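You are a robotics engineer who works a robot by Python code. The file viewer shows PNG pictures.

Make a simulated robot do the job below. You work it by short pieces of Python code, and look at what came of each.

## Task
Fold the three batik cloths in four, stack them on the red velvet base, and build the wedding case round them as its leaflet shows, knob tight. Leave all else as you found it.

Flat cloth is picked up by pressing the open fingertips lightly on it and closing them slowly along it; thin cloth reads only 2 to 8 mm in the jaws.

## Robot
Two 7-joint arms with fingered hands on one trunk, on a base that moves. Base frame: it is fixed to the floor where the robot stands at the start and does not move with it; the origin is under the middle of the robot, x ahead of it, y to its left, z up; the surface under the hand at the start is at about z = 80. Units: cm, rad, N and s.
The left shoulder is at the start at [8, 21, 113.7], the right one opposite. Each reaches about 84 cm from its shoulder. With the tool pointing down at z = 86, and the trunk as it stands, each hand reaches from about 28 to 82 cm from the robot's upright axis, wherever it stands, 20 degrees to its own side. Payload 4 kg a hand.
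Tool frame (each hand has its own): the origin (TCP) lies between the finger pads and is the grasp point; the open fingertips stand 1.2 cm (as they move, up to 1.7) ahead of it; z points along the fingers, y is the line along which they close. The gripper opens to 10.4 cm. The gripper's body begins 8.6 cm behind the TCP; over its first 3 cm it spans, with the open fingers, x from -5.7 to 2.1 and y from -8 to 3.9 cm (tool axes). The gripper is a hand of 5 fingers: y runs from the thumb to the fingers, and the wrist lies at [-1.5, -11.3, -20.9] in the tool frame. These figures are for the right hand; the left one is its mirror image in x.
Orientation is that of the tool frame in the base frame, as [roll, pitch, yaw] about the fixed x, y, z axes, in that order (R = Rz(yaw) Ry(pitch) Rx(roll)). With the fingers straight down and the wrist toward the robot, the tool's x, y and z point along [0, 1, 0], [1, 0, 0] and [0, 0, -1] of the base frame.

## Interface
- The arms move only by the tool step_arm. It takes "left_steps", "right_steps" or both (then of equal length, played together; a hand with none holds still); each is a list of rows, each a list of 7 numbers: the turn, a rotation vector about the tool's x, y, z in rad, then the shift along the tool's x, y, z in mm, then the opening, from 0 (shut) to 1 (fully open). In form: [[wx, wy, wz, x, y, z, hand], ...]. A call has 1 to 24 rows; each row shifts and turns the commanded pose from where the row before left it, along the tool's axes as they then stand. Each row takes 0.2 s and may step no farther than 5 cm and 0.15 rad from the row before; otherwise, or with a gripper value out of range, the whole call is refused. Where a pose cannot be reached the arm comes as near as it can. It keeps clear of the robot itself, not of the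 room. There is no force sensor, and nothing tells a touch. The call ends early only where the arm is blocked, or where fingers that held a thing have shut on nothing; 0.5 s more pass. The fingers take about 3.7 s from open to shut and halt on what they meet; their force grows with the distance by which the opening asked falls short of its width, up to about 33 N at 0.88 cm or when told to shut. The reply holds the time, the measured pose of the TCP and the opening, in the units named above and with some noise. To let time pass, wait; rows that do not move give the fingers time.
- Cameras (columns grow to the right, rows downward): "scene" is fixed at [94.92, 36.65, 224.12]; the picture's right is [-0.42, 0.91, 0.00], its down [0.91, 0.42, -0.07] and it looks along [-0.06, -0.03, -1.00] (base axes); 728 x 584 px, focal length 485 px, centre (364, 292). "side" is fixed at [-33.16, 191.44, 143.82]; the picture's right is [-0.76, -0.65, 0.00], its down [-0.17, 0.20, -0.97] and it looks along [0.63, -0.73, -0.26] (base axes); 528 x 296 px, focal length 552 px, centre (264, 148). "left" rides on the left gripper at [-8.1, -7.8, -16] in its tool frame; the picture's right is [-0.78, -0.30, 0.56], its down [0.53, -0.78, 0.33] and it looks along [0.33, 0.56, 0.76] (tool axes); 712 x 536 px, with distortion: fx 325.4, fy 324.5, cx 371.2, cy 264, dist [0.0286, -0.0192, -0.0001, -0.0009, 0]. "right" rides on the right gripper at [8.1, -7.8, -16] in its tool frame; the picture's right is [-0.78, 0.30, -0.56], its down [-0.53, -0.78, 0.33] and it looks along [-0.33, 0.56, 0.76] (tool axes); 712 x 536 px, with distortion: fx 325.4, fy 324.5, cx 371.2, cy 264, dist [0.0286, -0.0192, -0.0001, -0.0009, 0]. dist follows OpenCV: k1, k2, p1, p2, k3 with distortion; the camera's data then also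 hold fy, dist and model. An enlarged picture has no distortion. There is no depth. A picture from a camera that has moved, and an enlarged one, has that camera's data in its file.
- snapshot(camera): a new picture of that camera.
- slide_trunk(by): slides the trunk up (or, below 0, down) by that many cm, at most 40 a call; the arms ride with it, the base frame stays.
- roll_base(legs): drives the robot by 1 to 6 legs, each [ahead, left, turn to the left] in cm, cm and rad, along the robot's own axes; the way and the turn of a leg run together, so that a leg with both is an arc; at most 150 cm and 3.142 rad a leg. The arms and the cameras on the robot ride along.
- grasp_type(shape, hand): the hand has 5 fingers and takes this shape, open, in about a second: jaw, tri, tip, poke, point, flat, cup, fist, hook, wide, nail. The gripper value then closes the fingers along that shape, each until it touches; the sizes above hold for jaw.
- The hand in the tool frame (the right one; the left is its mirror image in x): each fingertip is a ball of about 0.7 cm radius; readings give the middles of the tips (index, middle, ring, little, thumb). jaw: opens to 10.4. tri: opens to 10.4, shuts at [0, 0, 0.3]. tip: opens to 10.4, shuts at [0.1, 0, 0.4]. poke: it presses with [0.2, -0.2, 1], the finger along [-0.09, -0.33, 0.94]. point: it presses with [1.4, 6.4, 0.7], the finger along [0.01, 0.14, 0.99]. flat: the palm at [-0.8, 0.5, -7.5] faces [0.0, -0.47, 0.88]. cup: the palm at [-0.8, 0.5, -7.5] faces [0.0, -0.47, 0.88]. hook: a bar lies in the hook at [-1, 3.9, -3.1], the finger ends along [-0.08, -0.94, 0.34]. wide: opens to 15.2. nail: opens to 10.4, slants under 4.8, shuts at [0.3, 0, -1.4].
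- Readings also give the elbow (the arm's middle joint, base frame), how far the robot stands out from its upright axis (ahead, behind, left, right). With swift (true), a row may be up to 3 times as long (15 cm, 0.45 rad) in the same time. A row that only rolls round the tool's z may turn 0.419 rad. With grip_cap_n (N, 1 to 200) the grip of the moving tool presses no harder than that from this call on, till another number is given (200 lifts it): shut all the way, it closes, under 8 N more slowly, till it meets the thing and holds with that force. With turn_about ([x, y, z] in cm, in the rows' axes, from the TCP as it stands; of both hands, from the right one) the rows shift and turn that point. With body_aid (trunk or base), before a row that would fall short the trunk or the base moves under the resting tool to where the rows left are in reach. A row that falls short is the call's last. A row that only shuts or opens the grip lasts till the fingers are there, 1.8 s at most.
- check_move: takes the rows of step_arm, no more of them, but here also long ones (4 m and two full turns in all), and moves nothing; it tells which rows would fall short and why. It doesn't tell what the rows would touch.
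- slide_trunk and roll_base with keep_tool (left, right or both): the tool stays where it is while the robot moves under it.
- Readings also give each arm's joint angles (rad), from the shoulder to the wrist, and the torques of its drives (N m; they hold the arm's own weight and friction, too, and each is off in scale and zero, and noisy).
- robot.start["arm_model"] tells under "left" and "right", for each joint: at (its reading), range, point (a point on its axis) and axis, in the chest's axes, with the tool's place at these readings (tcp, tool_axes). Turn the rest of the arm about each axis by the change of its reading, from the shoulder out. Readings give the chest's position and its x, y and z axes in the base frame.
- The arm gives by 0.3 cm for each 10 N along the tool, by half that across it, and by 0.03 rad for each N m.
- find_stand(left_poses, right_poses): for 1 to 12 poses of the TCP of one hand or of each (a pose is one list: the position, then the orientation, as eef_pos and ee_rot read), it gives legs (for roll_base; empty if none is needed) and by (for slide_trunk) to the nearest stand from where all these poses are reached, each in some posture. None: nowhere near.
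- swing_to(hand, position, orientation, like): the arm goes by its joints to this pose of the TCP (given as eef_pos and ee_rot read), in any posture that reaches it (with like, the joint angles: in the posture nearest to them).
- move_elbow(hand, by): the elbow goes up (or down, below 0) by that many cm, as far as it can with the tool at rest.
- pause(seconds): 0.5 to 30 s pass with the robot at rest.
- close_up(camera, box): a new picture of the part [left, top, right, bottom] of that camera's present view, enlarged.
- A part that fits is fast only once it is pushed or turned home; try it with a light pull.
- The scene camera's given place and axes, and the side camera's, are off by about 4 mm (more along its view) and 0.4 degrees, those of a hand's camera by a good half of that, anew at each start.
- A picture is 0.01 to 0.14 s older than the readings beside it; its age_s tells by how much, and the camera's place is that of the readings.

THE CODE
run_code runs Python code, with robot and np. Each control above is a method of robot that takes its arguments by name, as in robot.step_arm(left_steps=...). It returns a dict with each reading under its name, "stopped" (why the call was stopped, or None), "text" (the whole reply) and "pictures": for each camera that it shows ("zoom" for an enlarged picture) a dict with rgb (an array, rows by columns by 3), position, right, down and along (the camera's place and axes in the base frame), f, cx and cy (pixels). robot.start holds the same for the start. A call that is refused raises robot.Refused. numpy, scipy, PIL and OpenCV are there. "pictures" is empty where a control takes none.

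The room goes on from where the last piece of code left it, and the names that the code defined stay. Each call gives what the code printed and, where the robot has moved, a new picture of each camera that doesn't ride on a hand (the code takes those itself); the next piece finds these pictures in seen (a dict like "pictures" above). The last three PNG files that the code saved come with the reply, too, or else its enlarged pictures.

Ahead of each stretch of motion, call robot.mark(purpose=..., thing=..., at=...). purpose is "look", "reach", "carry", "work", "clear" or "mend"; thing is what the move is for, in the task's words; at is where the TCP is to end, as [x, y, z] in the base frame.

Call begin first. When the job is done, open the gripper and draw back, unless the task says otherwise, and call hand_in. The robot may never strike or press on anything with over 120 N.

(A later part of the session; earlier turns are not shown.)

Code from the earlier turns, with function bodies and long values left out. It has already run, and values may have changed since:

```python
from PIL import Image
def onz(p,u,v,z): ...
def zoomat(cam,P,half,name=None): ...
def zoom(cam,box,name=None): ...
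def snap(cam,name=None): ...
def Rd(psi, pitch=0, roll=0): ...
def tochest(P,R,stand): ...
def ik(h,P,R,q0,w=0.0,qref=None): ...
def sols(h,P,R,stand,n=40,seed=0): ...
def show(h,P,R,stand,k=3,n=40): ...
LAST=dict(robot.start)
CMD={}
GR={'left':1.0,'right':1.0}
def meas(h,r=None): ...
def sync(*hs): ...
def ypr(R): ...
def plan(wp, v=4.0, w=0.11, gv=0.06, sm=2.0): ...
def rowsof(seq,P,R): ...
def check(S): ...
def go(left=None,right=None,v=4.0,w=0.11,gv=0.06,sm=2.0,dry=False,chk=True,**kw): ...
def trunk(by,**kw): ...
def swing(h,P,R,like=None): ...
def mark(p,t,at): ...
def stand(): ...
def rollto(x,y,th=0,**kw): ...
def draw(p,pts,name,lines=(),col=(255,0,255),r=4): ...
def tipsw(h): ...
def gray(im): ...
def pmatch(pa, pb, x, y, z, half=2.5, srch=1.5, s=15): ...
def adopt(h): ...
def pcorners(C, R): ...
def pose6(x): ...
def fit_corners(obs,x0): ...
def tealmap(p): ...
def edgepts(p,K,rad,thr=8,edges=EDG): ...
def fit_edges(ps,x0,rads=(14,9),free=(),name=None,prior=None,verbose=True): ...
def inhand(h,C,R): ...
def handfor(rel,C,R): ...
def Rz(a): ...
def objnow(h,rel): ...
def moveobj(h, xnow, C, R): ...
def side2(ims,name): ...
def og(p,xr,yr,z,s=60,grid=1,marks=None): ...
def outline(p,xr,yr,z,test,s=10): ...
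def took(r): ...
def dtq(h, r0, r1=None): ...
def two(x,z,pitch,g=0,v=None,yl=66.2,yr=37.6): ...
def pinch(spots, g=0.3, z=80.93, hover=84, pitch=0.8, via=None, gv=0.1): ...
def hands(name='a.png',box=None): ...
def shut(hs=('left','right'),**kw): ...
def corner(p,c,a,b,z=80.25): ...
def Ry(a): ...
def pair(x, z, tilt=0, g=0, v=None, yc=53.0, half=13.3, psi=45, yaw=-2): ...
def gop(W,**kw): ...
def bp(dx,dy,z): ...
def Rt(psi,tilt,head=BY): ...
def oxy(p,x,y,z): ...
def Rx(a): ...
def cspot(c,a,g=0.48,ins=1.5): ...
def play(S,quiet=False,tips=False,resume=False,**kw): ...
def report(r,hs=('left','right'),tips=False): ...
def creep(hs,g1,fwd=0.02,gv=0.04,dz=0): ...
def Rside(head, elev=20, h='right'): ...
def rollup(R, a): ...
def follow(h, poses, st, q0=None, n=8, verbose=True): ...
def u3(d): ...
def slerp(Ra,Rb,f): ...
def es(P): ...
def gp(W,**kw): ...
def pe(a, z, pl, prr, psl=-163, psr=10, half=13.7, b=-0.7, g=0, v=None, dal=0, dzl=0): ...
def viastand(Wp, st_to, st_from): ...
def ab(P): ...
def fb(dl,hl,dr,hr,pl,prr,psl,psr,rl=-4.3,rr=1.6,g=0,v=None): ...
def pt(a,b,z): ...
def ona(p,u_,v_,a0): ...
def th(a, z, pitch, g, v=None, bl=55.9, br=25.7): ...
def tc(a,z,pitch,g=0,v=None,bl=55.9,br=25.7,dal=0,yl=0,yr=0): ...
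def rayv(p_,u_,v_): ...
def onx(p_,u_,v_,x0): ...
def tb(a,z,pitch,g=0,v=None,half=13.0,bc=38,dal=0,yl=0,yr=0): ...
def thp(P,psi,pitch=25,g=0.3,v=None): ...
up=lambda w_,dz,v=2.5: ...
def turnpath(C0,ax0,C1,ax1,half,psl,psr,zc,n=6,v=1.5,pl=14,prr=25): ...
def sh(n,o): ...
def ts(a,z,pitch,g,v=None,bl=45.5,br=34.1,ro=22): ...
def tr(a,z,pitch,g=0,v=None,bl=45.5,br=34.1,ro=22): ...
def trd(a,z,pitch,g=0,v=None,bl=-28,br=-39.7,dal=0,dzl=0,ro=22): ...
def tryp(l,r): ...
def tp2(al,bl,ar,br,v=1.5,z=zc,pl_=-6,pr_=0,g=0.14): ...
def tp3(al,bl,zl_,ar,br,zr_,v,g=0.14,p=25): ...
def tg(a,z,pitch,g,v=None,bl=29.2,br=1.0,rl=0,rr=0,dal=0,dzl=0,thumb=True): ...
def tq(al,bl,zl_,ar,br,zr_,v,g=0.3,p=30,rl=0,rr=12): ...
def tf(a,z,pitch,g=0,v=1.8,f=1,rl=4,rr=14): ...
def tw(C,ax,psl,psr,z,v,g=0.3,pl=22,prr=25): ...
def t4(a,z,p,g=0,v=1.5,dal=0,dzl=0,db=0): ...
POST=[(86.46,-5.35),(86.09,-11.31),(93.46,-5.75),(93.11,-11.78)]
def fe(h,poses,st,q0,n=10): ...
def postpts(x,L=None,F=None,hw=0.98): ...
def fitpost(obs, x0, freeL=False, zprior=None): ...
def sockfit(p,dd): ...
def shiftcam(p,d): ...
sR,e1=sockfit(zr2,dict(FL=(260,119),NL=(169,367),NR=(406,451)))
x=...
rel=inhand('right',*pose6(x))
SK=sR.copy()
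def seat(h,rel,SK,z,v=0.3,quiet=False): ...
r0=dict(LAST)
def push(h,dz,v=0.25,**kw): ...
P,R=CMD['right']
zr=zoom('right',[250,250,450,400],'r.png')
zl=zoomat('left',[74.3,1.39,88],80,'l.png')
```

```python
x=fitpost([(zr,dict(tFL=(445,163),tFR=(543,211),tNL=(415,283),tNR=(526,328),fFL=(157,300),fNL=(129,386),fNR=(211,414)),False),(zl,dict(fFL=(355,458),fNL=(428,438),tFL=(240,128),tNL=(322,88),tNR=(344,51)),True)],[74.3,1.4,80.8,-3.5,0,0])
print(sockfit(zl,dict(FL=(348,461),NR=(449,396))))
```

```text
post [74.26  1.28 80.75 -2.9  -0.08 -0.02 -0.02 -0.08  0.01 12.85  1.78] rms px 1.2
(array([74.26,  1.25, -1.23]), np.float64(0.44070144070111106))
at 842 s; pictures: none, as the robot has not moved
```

```python
took(robot.grasp_type(shape='tip',hand='right')); GR['right']=1; print(LAST['right_fingertips'])
RP=Rd(-3.42); Pg=np.array([74.26,1.28,91.5])+Rz(-3.42)@[0,-0.1,0]
go(right=[(Pg,RP,0.3)],gv=0.12,sm=0,tips=True)
shut(('right',),grip_cap_n=33)
zr=zoom('right',[250,250,450,400],'r.png'); zl=zoomat('left',[74.3,1.39,88],80,'l.png'); print(LAST['right_fingertips'])
```

```text
[[0.14, 5.67, 0.33], [-0.96, -0.44, -4.51], [-2.48, -0.79, -5.57], [-3.62, -0.78, -6.17], [0.08, -5.93, 0.18]]
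r t845 [74.21  1.18 91.46] ypr [-3.31 -0.09  0.  ] err [-0.04 -0.   -0.04] w 3.32 q [ 0.4  0.6 -1.   1.6  0.1 -1.4  0.7]
   tips [0.1, 1.76, 0.29] [-0.92, -0.38, -4.77] [-0.02, -2.32, 0.19]
r t846 [74.2   1.23 91.44] ypr [-3.43 -0.09  0.  ] err [-0.05  0.05 -0.06] w 1.84 q [ 0.4  0.6 -1.   1.6  0.1 -1.4  0.7]
   tips [0.14, 1.32, 0.32] [-0.93, -0.36, -5.4] [-0.17, -1.34, 0.1]
[[0.14, 1.32, 0.32], [-0.93, -0.36, -5.4], [-2.51, -0.71, -6.26], [-3.53, -0.73, -6.76], [-0.17, -1.34, 0.1]]
at 846 s; pictures: scene, side, r.png, l.png
```

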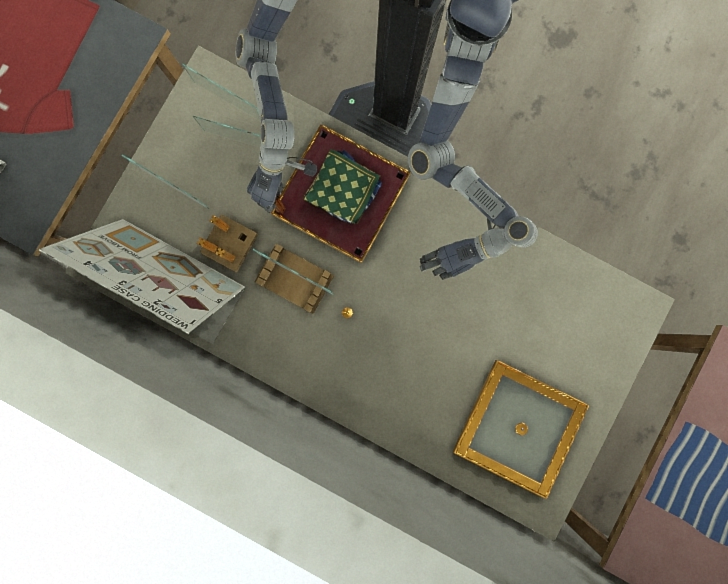

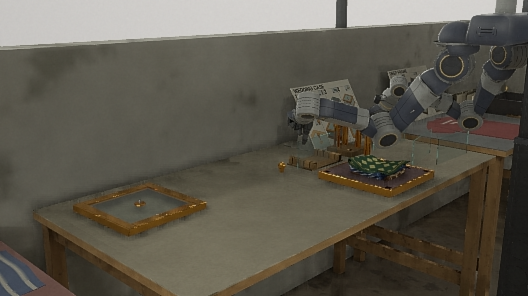

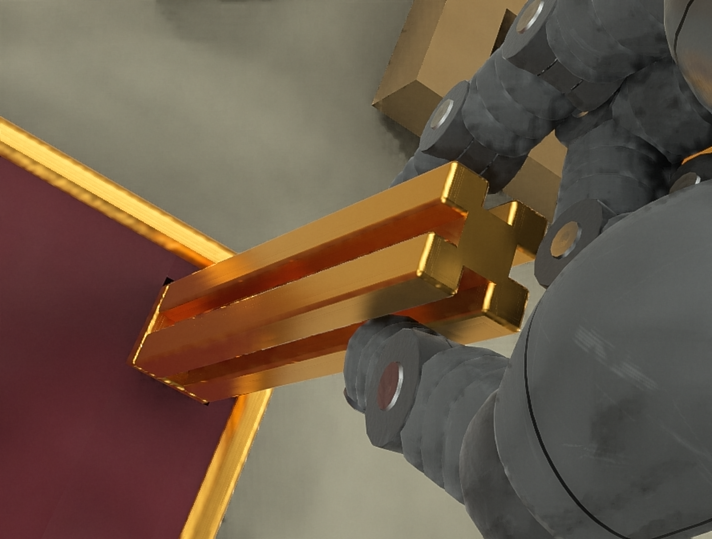

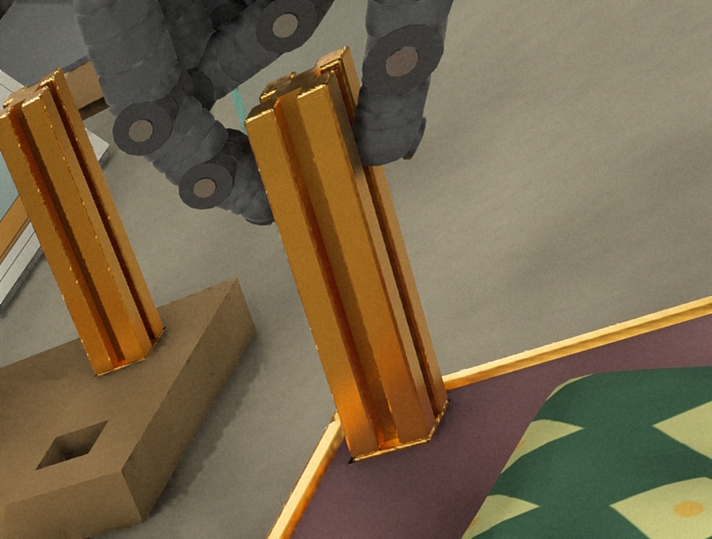

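```python
r0=dict(LAST); rel=inhand('right',[74.26,1.28,80.85],Rz(-3.42))
def push(h,dz,v=0.3,**kw):
    P,R=CMD[h]; go(**{h:[(P-[0,0,dz],R,None,v)]},sm=0,chk=False,quiet=True,**kw)
    print('cmd z %.2f meas z %.2f'%(CMD[h][0][2],meas(h)[0][2]),'obj',np.round(objnow(h,rel),2),'F',np.round(dtq(h,r0),1),'tips',LAST[h+'_fingertips'][0],LAST[h+'_fingertips'][-1])
push('right',0.7); zl1=zoomat('left',[74.3,1.39,88],80,'l1.png')
push('right',0.7); zl=zoomat('left',[74.3,1.39,88],80,'l.png'); zr=zoom('right',[250,250,450,400],'r.png')
```

```text
cmd z 90.80 meas z 91.32 obj [74.4   1.33 80.73 -3.31 -0.4   0.11] F [ 0.2 -0.1 -9.3] tips [0.09, 1.31, 0.28] [-0.1, -1.37, 0.12]
cmd z 90.10 meas z 91.18 obj [74.6   1.41 80.59 -3.19 -0.8   0.17] F [  2.6  -0.7 -19. ] tips [0.09, 1.31, 0.28] [-0.14, -1.54, 0.14]
at 848 s; pictures: scene, side, l1.png, l.png, r.png
```

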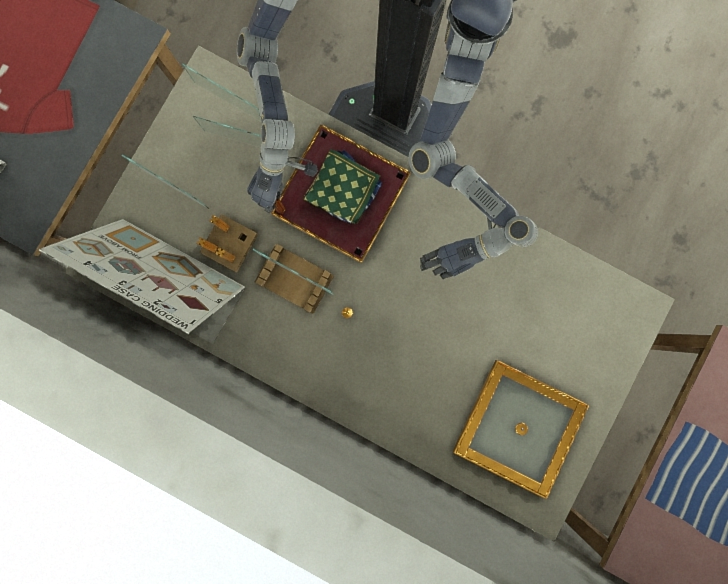

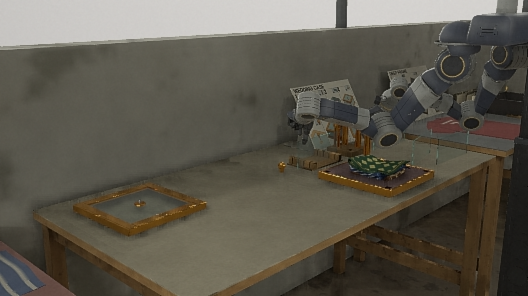

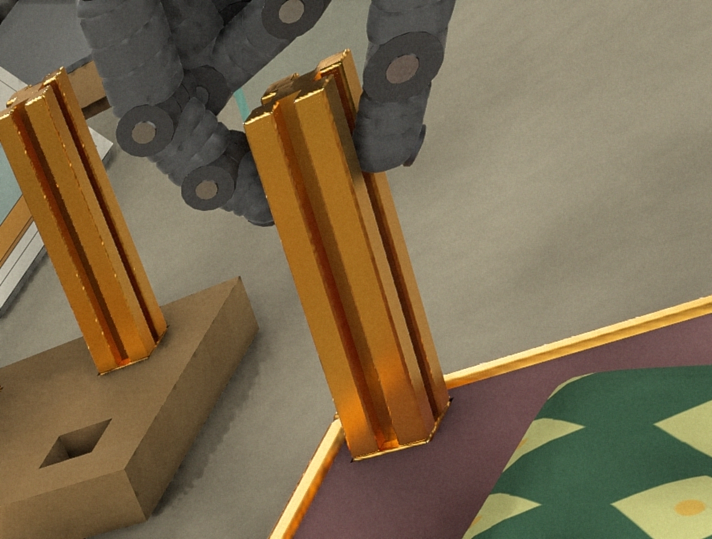

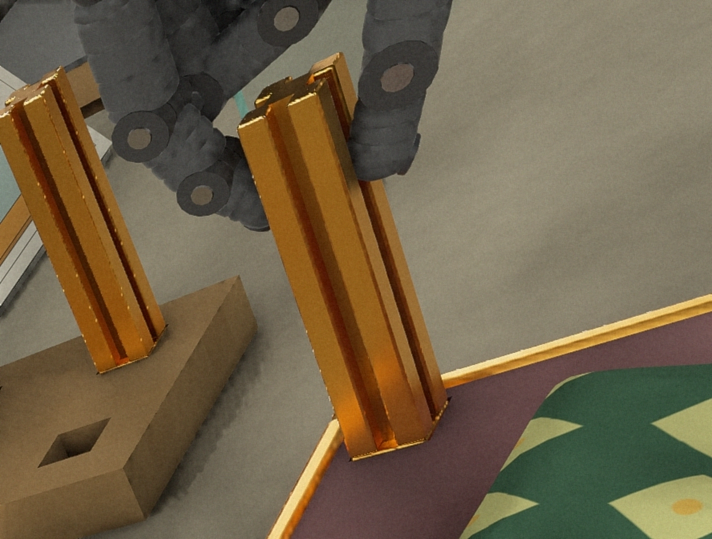

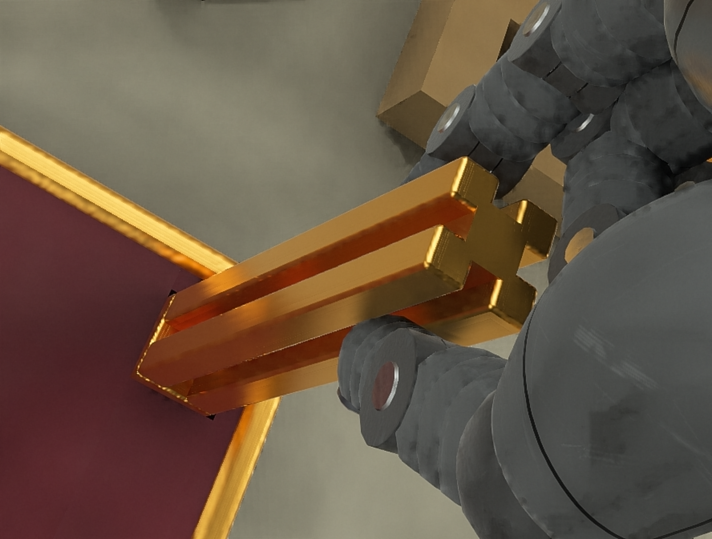

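```python
P,R=CMD['right']; CMDz=P[2]
go(right=[(P+[-0.25,0,-0.7],R,None,0.3)],sm=0,chk=False,quiet=True); print(meas('right')[0],CMD['right'][0],np.round(dtq('right',r0),1))
zl1=zoomat('left',[74.3,1.39,88],80,'l1.png')
go(right=[([P[0],P[1],91.35],R,None,0.7)],sm=0,chk=False,quiet=True); print(meas('right')[0],CMD['right'][0],np.round(dtq('right',r0),1)); z0=meas('right')[0][2]
zl2=zoomat('left',[74.3,1.39,88],80,'l2.png')
push('right',-0.4,v=0.2)
zl=zoomat('left',[74.3,1.39,88],80,'l.png')
```

```text
[74.33  1.38 91.04] [74.    1.18 89.4 ] [  0.7  -0.7 -28.8]
[74.22  1.22 91.35] [74.25  1.18 91.35] [-1.8  0.1  0.4]
cmd z 91.75 meas z 91.71 obj [74.33  1.25 81.12 -3.36 -0.11  0.11] F [-0.4  0.8  1. ] tips [0.09, 1.31, 0.28] [-0.16, -1.46, 0.2]
at 851 s; pictures: scene, side, l1.png, l2.png, l.png
```

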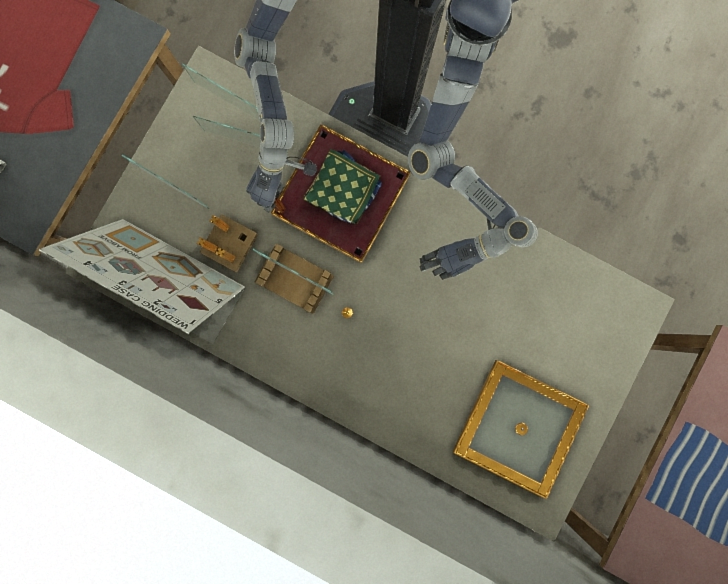

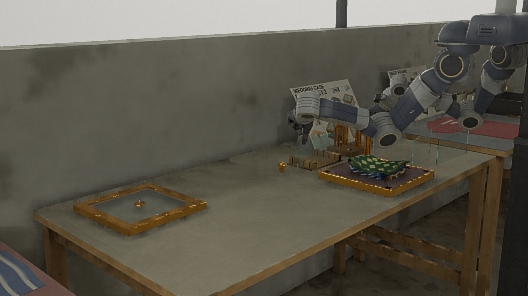

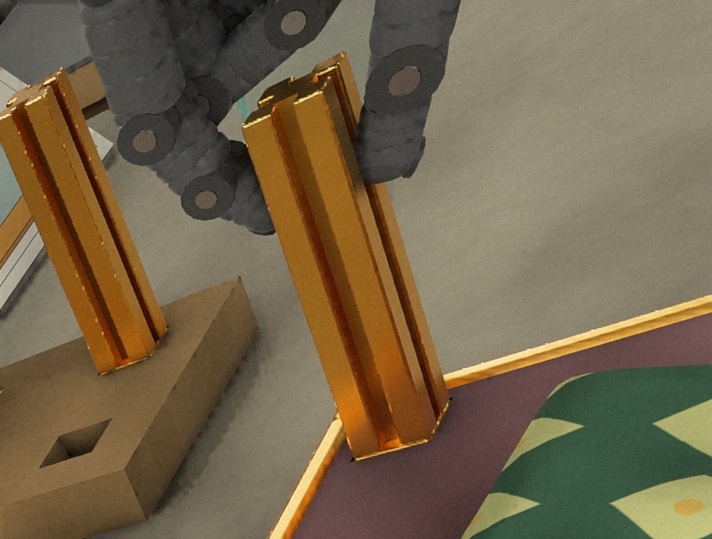

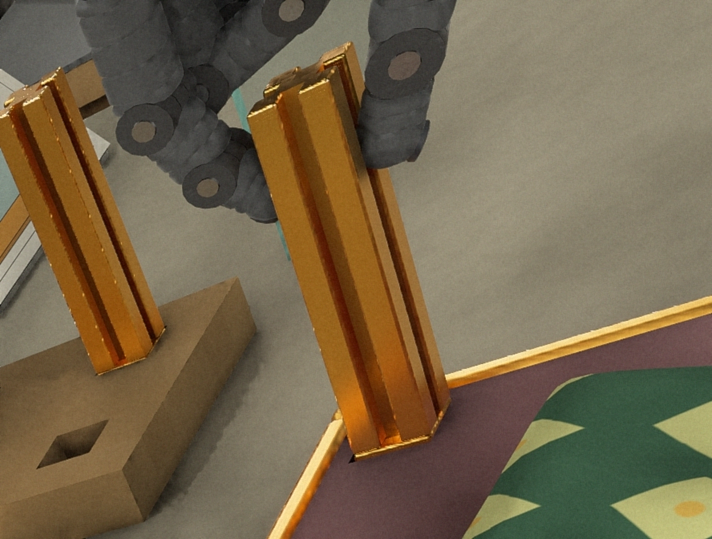

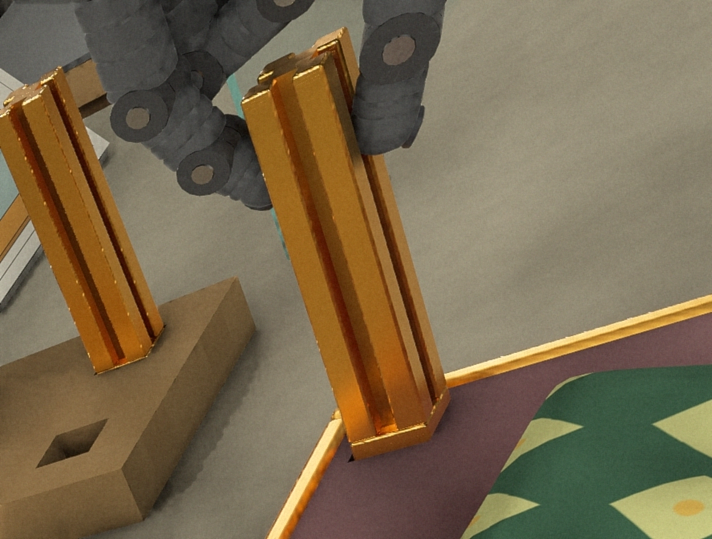

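```python
P,R=CMD['right']
go(right=[(P+[0,0,1.7],R,None,0.6)],sm=0,chk=False,quiet=True)
zr=zoom('right',[250,250,450,400],'r.png'); zr2=zoomat('right',[74.3,1.39,83.3],35,'r2.png'); zl=zoomat('left',[74.3,1.39,88],70,'l.png')
```

```text
at 852 s; pictures: scene, side, r.png, r2.png, l.png
```

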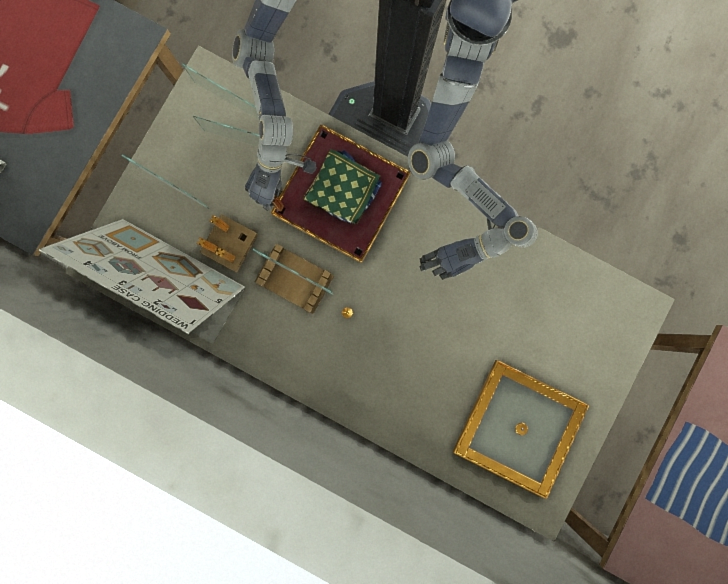

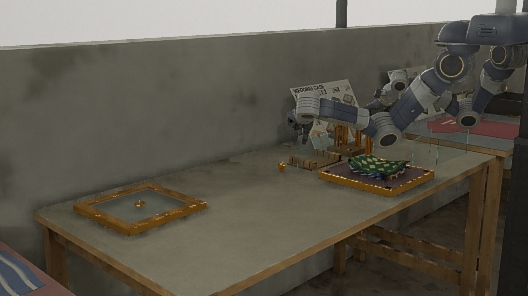

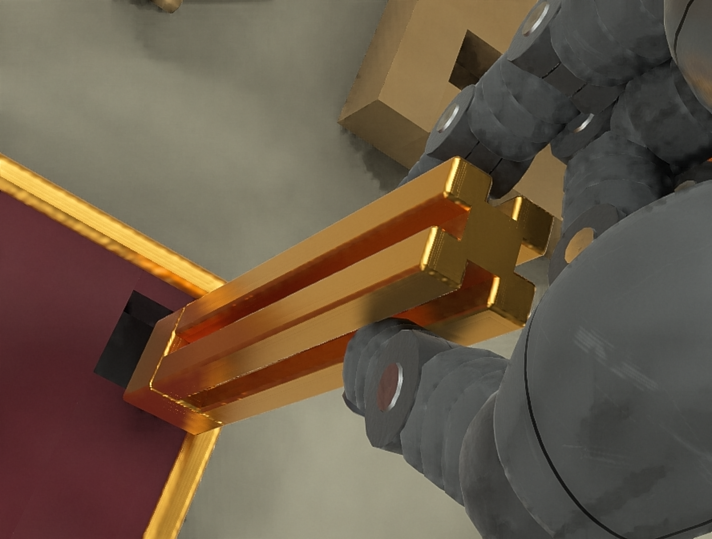

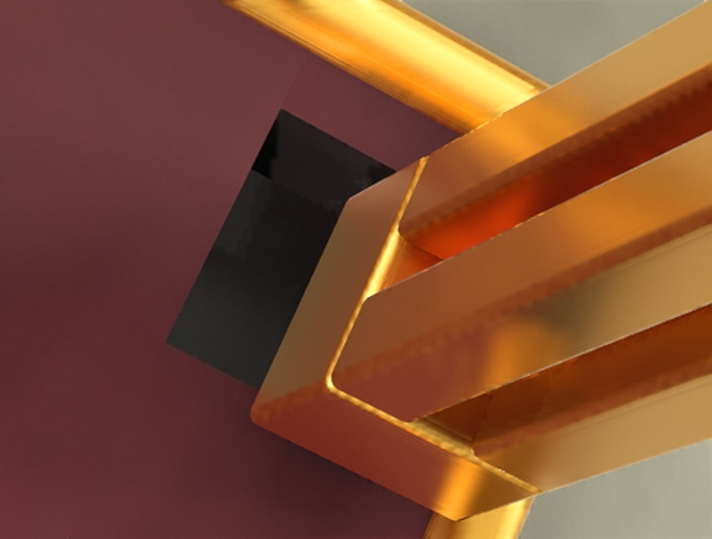

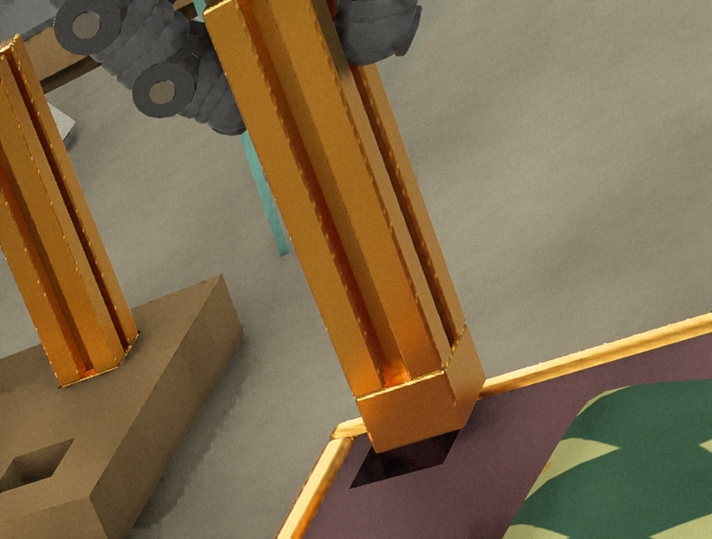

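```python
sR,e1=sockfit(zr2,dict(FL=(281,109),NL=(166,343))); sL,e2=sockfit(zl,dict(FL=(350,488),NL=(444,463))); print(sR,e1,sL,e2)
zlc=shiftcam(zl,sR-sL)
x=fitpost([(zr,dict(tFL=(459,155),tNL=(420,270),tNR=(523,328)),False),(zr2,dict(bFL=(347,199),bNL=(248,417),bNR=(457,522),fFL=(427,155),fNL=(325,388),fNR=(542,491)),False),(zlc,dict(bFL=(375,454),bNL=(462,429),bNR=(484,385),fFL=(355,398),fNL=(445,369),fNR=(466,324),tFL=(203,12)),False)],[74.3,1.4,83.3,-3.5,0,0])
rel=inhand('right',*pose6(x)); SK=np.r_[sR[:2],-3.42]; print(rel[0])
xn=seat('right',rel,SK,82.85,v=0.5)
zr2=zoomat('right',[74.3,1.39,83.3],35,'r2.png'); zl=zoomat('left',[74.3,1.39,88],70,'l.png')
```

```text
[74.32  1.32 -3.51] 0.1013481112041135 [74.21  1.3  -3.58] 0.06394900697718459
post [73.87  0.66 82.97 -3.16  1.2  -2.1   0.    0.    0.   12.85  1.78] rms px 1.9
[-0.54 -0.27 10.46]
now [ 0.06 -0.06 82.93 -0.2  -0.01  0.01] z err 0.06
at 853 s; pictures: scene, side, r2.png, l.png
```

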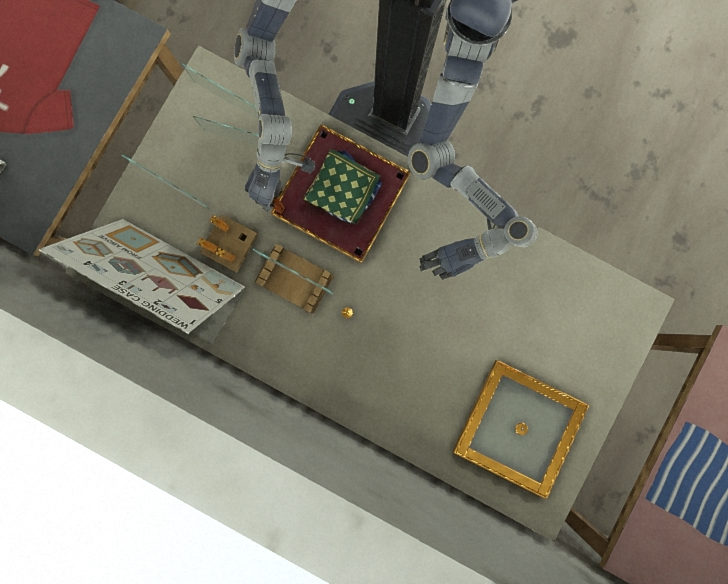

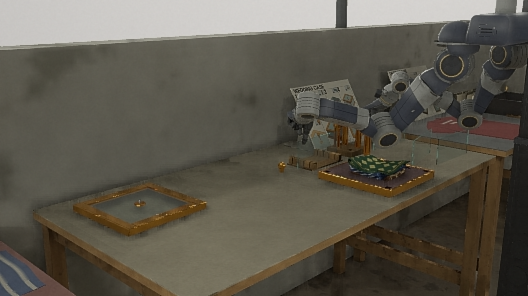

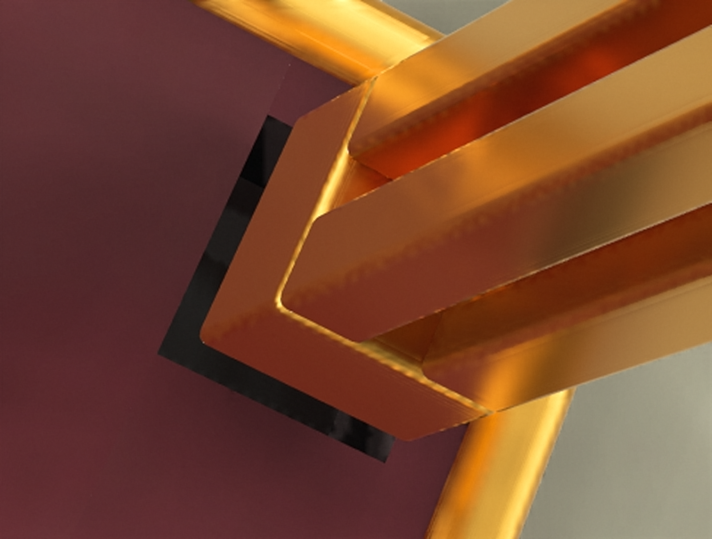

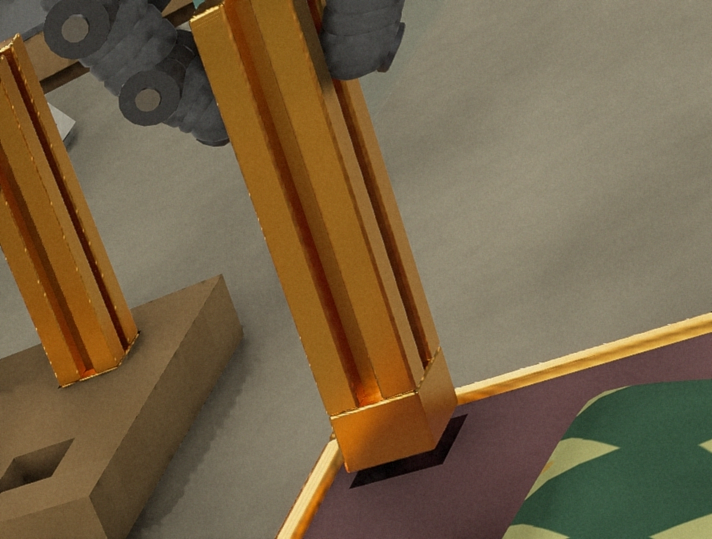

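```python
sR,e1=sockfit(zr2,dict(FL=(268,115),NL=(159,352),NR=(385,462))); sL,e2=sockfit(zl,dict(FL=(350,488),NL=(444,463),NR=(466,415))); zlc=shiftcam(zl,sR-sL)
x=fitpost([(zr2,dict(bFL=(295,119),bNL=(198,339),bNR=(405,443),fFL=(371,79),fNL=(276,303),fNR=(496,412)),False),(zlc,dict(bFL=(348,473),bNL=(435,449),bNR=(456,405),fFL=(331,417),fNL=(419,388),fNR=(439,345),tFL=(190,17)),False)],[74.3,1.4,83.3,-3.5,0,0])
print('offset',x[:2]-sR[:2]); rel=inhand('right',*pose6(x)); SK=np.r_[sR[:2],-3.42]
r0=dict(LAST); xn=seat('right',rel,SK,82.0,v=0.3)
if abs(meas('right')[0][2]-CMD['right'][0][2])<0.15:
    for dz in [0.6,0.45,0.4]: push('right',dz)
zl=zoomat('left',[74.3,1.39,88],80,'l.png')
```

```text
post [74.35  1.29 82.99 -3.03  0.29  0.31  0.    0.    0.   12.85  1.78] rms px 2.0
offset [ 0.02 -0.05]
now [-0.    0.08 81.94  0.04  0.3  -0.03] z err 0.01
cmd z 91.75 meas z 91.74 obj [74.29  1.39 81.32 -3.38  0.3  -0.03] F [-1.5 -0.9 -1.2] tips [0.09, 1.31, 0.28] [-0.2, -1.48, 0.09]
cmd z 91.30 meas z 91.25 obj [74.23  1.38 80.83 -3.38  0.3  -0.03] F [-1.7 -0.5 -0.7] tips [0.09, 1.31, 0.28] [-0.2, -1.48, 0.09]
cmd z 90.90 meas z 91.20 obj [74.3   1.35 80.78 -3.39  0.07 -0.03] F [ 0.1  1.1 -6.3] tips [0.09, 1.31, 0.28] [-0.2, -1.48, 0.09]
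at 856 s; pictures: scene, side, l.png
```

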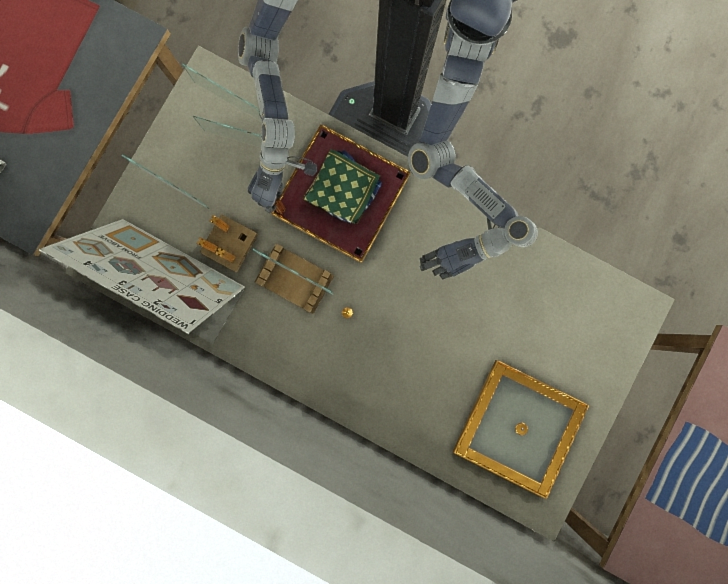

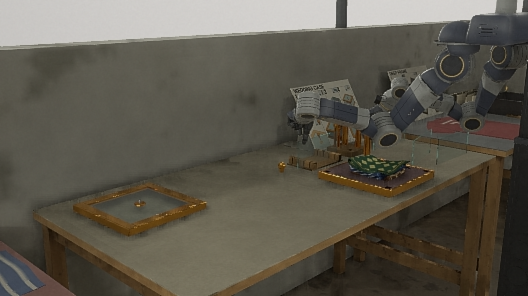

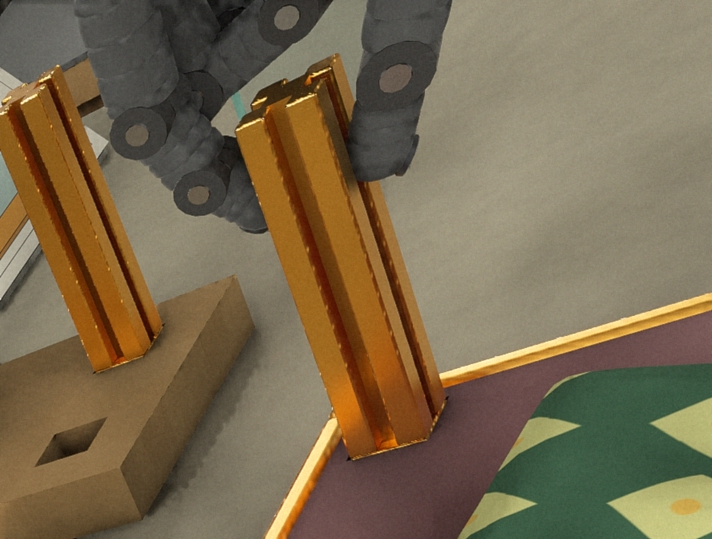

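```python
P,R=CMD['right']
go(right=[(P+[-0.45,-0.1,-2.5],R,None,0.4)],sm=0,chk=False,quiet=True); print(meas('right')[0],CMD['right'][0],np.round(dtq('right',r0),1),LAST['right_fingertips'][0],LAST['right_fingertips'][-1])
zl1=zoomat('left',[74.3,1.39,88],80,'l1.png'); zb=meas('right')[0][2]
go(right=[([P[0],P[1],zb+0.75],R,None,0.6)],sm=0,chk=False,quiet=True); print(meas('right')[0],CMD['right'][0],np.round(dtq('right',r0),1))
zl=zoomat('left',[74.3,1.39,88],80,'l.png')
```

```text
[74.35  1.5  90.78] [73.94  1.47 88.4 ] [ -5.8  -1.  -39.3] [0.11, 1.25, 0.2] [-0.2, -1.48, 0.09]
[74.41  1.56 91.64] [74.39  1.57 91.53] [ 0.3  0.4 -1.8]
at 859 s; pictures: scene, side, l1.png, l.png
```

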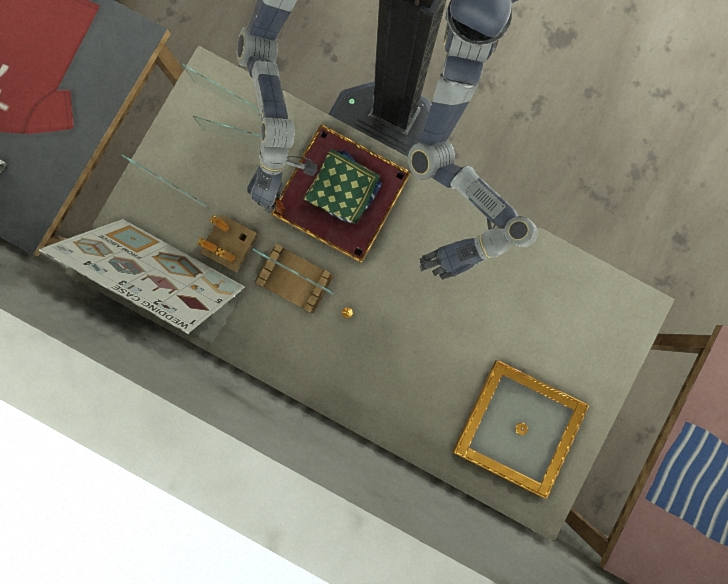

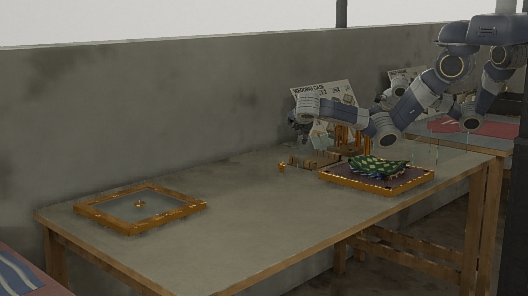

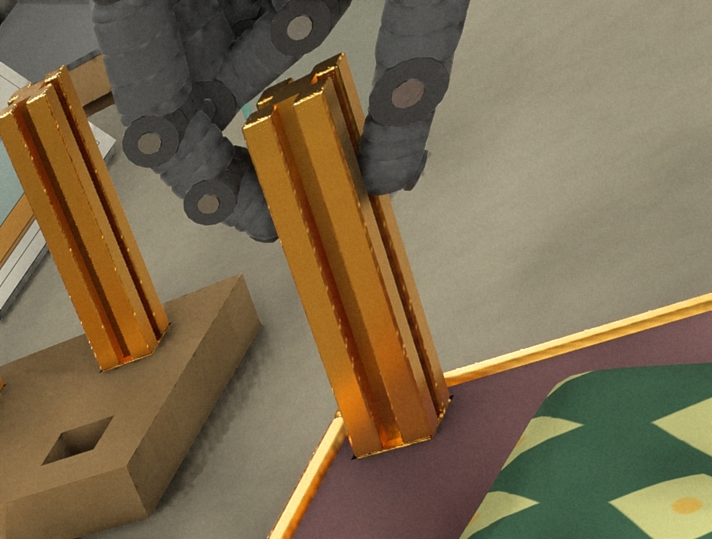

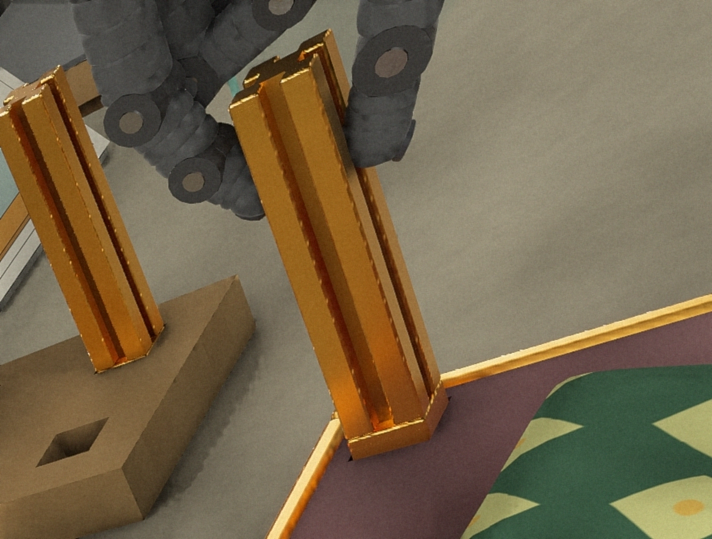

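```python
P,R=CMD['right']
go(right=[([P[0]-0.05,P[1]-0.05,90.85],R,None,0.4)],sm=0,chk=False,quiet=True)
mark('clear','post',[74.3,1.3,97])
go(right=[(None,None,0.36)],sm=0,gv=0.13,chk=False,quiet=True)
zl=zoomat('left',[74.3,1.39,88],80,'l.png')
mark('reach','post',[*POST[1],91.3])
go(right=[([74.3,1.3,96.5],RP,0.36,2),([86.05,-11.38,96.5],RP,0.36,3)],sm=1.5,tips=True)
zr=zoomat('right',[*POST[1],91],85,'r.png'); pr=snap('right','p.png')
```

```text
r t864 [ 86.07 -11.41  96.56] ypr [-3.2  -0.02  0.  ] err [ 0.02 -0.03  0.06] w 3.6 q [ 0.4  1.  -0.8  1.1  0.5 -1.2  0.4]
   tips [0.0, 2.6, 0.39] [-0.88, -0.38, -4.8] [0.03, -2.73, 0.31]
at 864 s; pictures: scene, side, l.png, r.png, p.png
```

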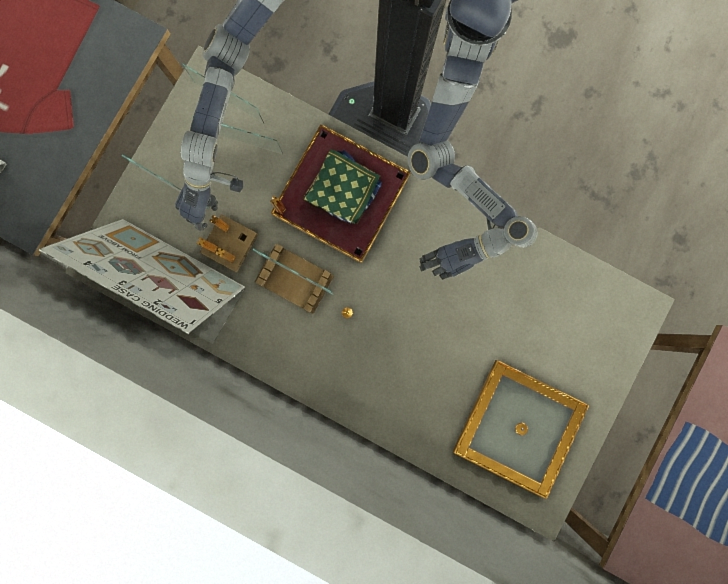

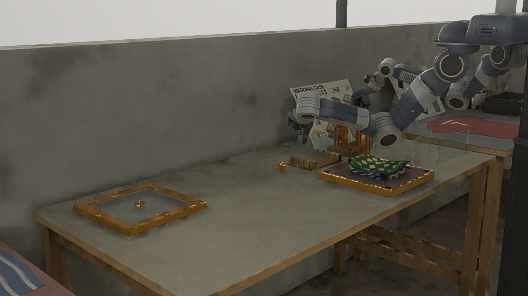

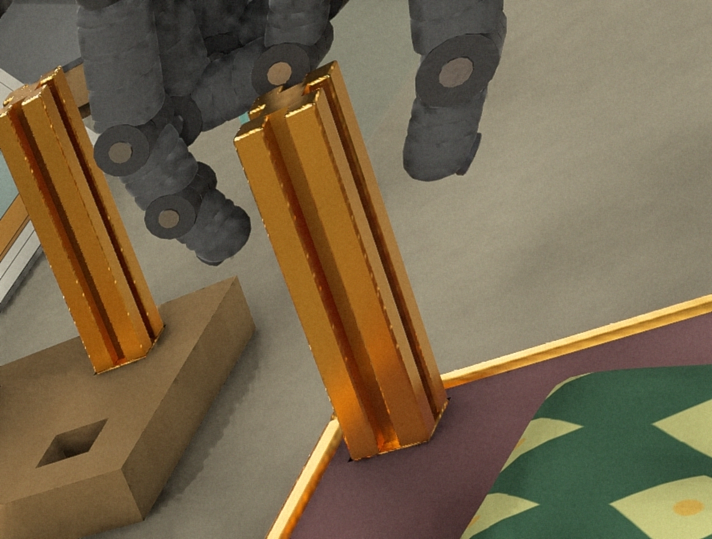

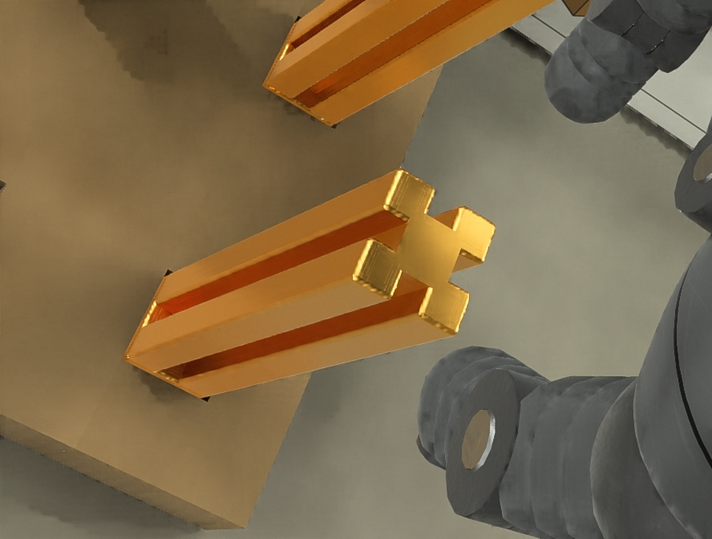

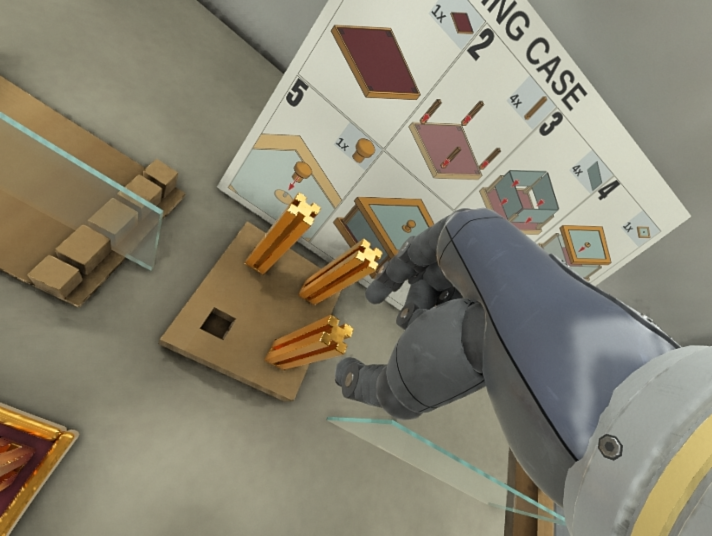

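```python
T4=np.array([onz(zr,u,v,93.4) for u,v in [(399,167),(497,224),(457,336),(351,278)]]); print(T4.mean(0)); d_=T4[0]-T4[3]+T4[1]-T4[2]; print(np.degrees(np.arctan2(d_[1],d_[0])))
x=fitpost([(zl,dict(fFL=(355,458),fNL=(428,441),tFL=(233,141),tNL=(316,102),tNR=(336,60)),False)],[74.3,1.4,80.8,-3.5,0,0],zprior=(80.8,0.02))
a1=zoom('right',[215,70,395,230]); a2=zoom('right',[395,60,695,286])
Image.fromarray(np.hstack([a1['rgb'],a2['rgb']])).save('a.png')
```

```text
[ 86.05 -11.42  93.4 ]
-3.33637288181004
post [74.22  1.12 80.8  -2.22 -0.05 -3.18  0.    0.    0.   12.85  1.78] rms px 1.0
at 864 s; pictures: a.png
```

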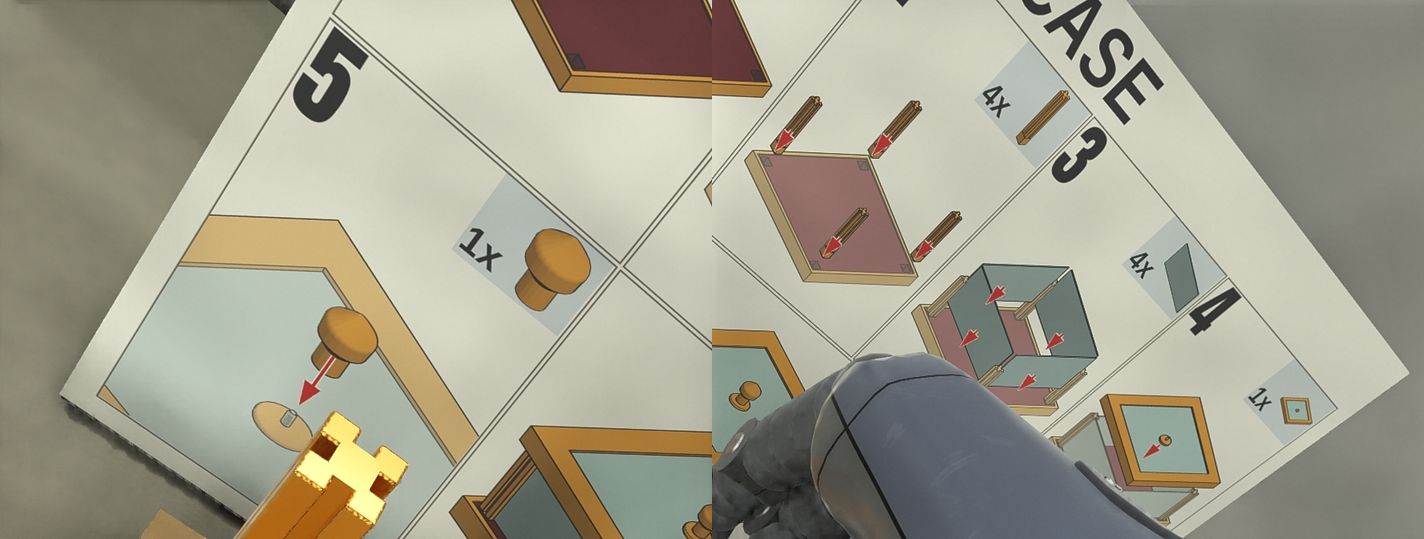

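```python
zl=zoomat('left',[74.3,1.39,88],80,'l.png'); zs=zoomat('scene',[74.3,1.39,88],25,'s.png')
```

```text
at 864 s; pictures: l.png, s.png
```

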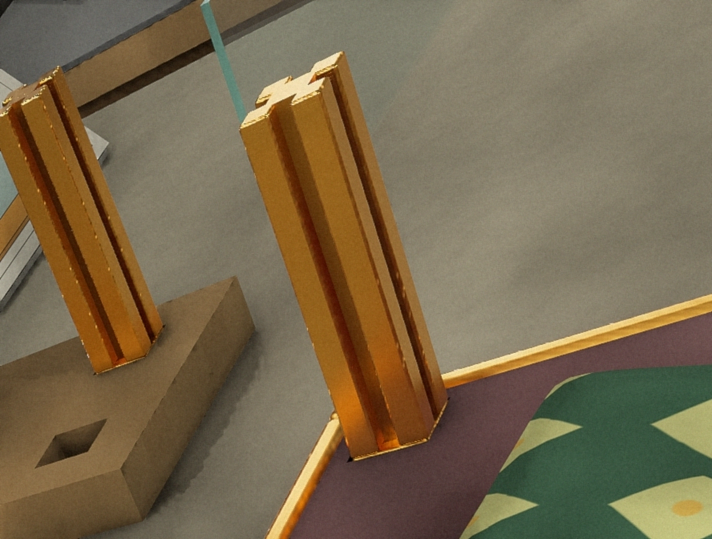

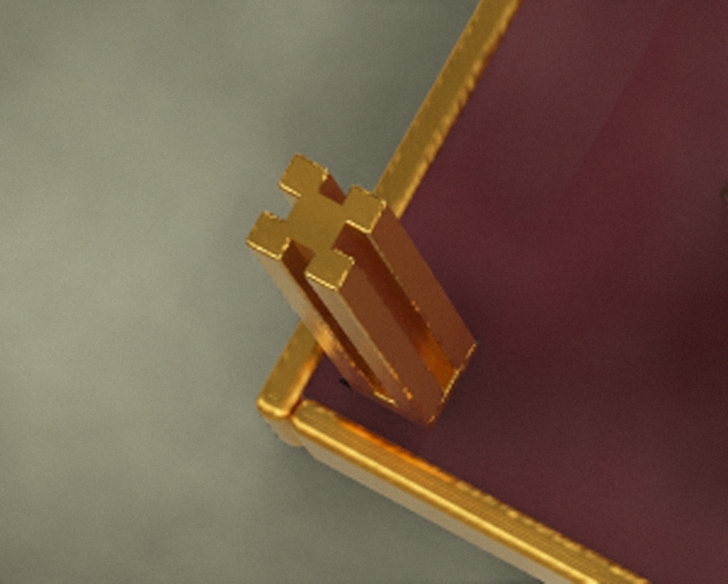

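```python
def pickpost(xy,z=91.7,cap=15):
    go(right=[([xy[0],xy[1],z],RP,0.27,1.3)],sm=1,quiet=True,gv=0.05)
    shut(('right',),grip_cap_n=cap)
    go(right=[([xy[0],xy[1],z+2.3],None,None,0.8),([xy[0],xy[1],z+4],None,None,1.2)],sm=1,tips=True)
pickpost((86.05,-11.43))
zr=zoom('right',[250,250,450,400],'r.png'); zl=zoomat('left',[86,-11.4,90],70,'l.png')
```

```text
r t868 [ 86.09 -11.53  91.76] ypr [-3.31 -0.09 -0.11] err [ 0.04 -0.1   0.06] w 1.24 q [ 0.4  0.9 -0.8  1.1  0.4 -1.1  0.3]
   tips [0.5, 1.12, 0.49] [-0.72, -0.42, -5.25] [0.13, -1.56, 0.36]
r t869 [ 86.03 -11.41  95.81] ypr [-3.2  -0.02 -0.11] err [-0.02  0.02  0.11] w 1.28 q [ 0.4  1.  -0.8  1.1  0.4 -1.2  0.3]
   tips [0.04, 1.39, 0.43] [-0.77, -0.19, -5.85] [0.4, -1.6, 0.26]
at 869 s; pictures: scene, side, r.png, l.png
```

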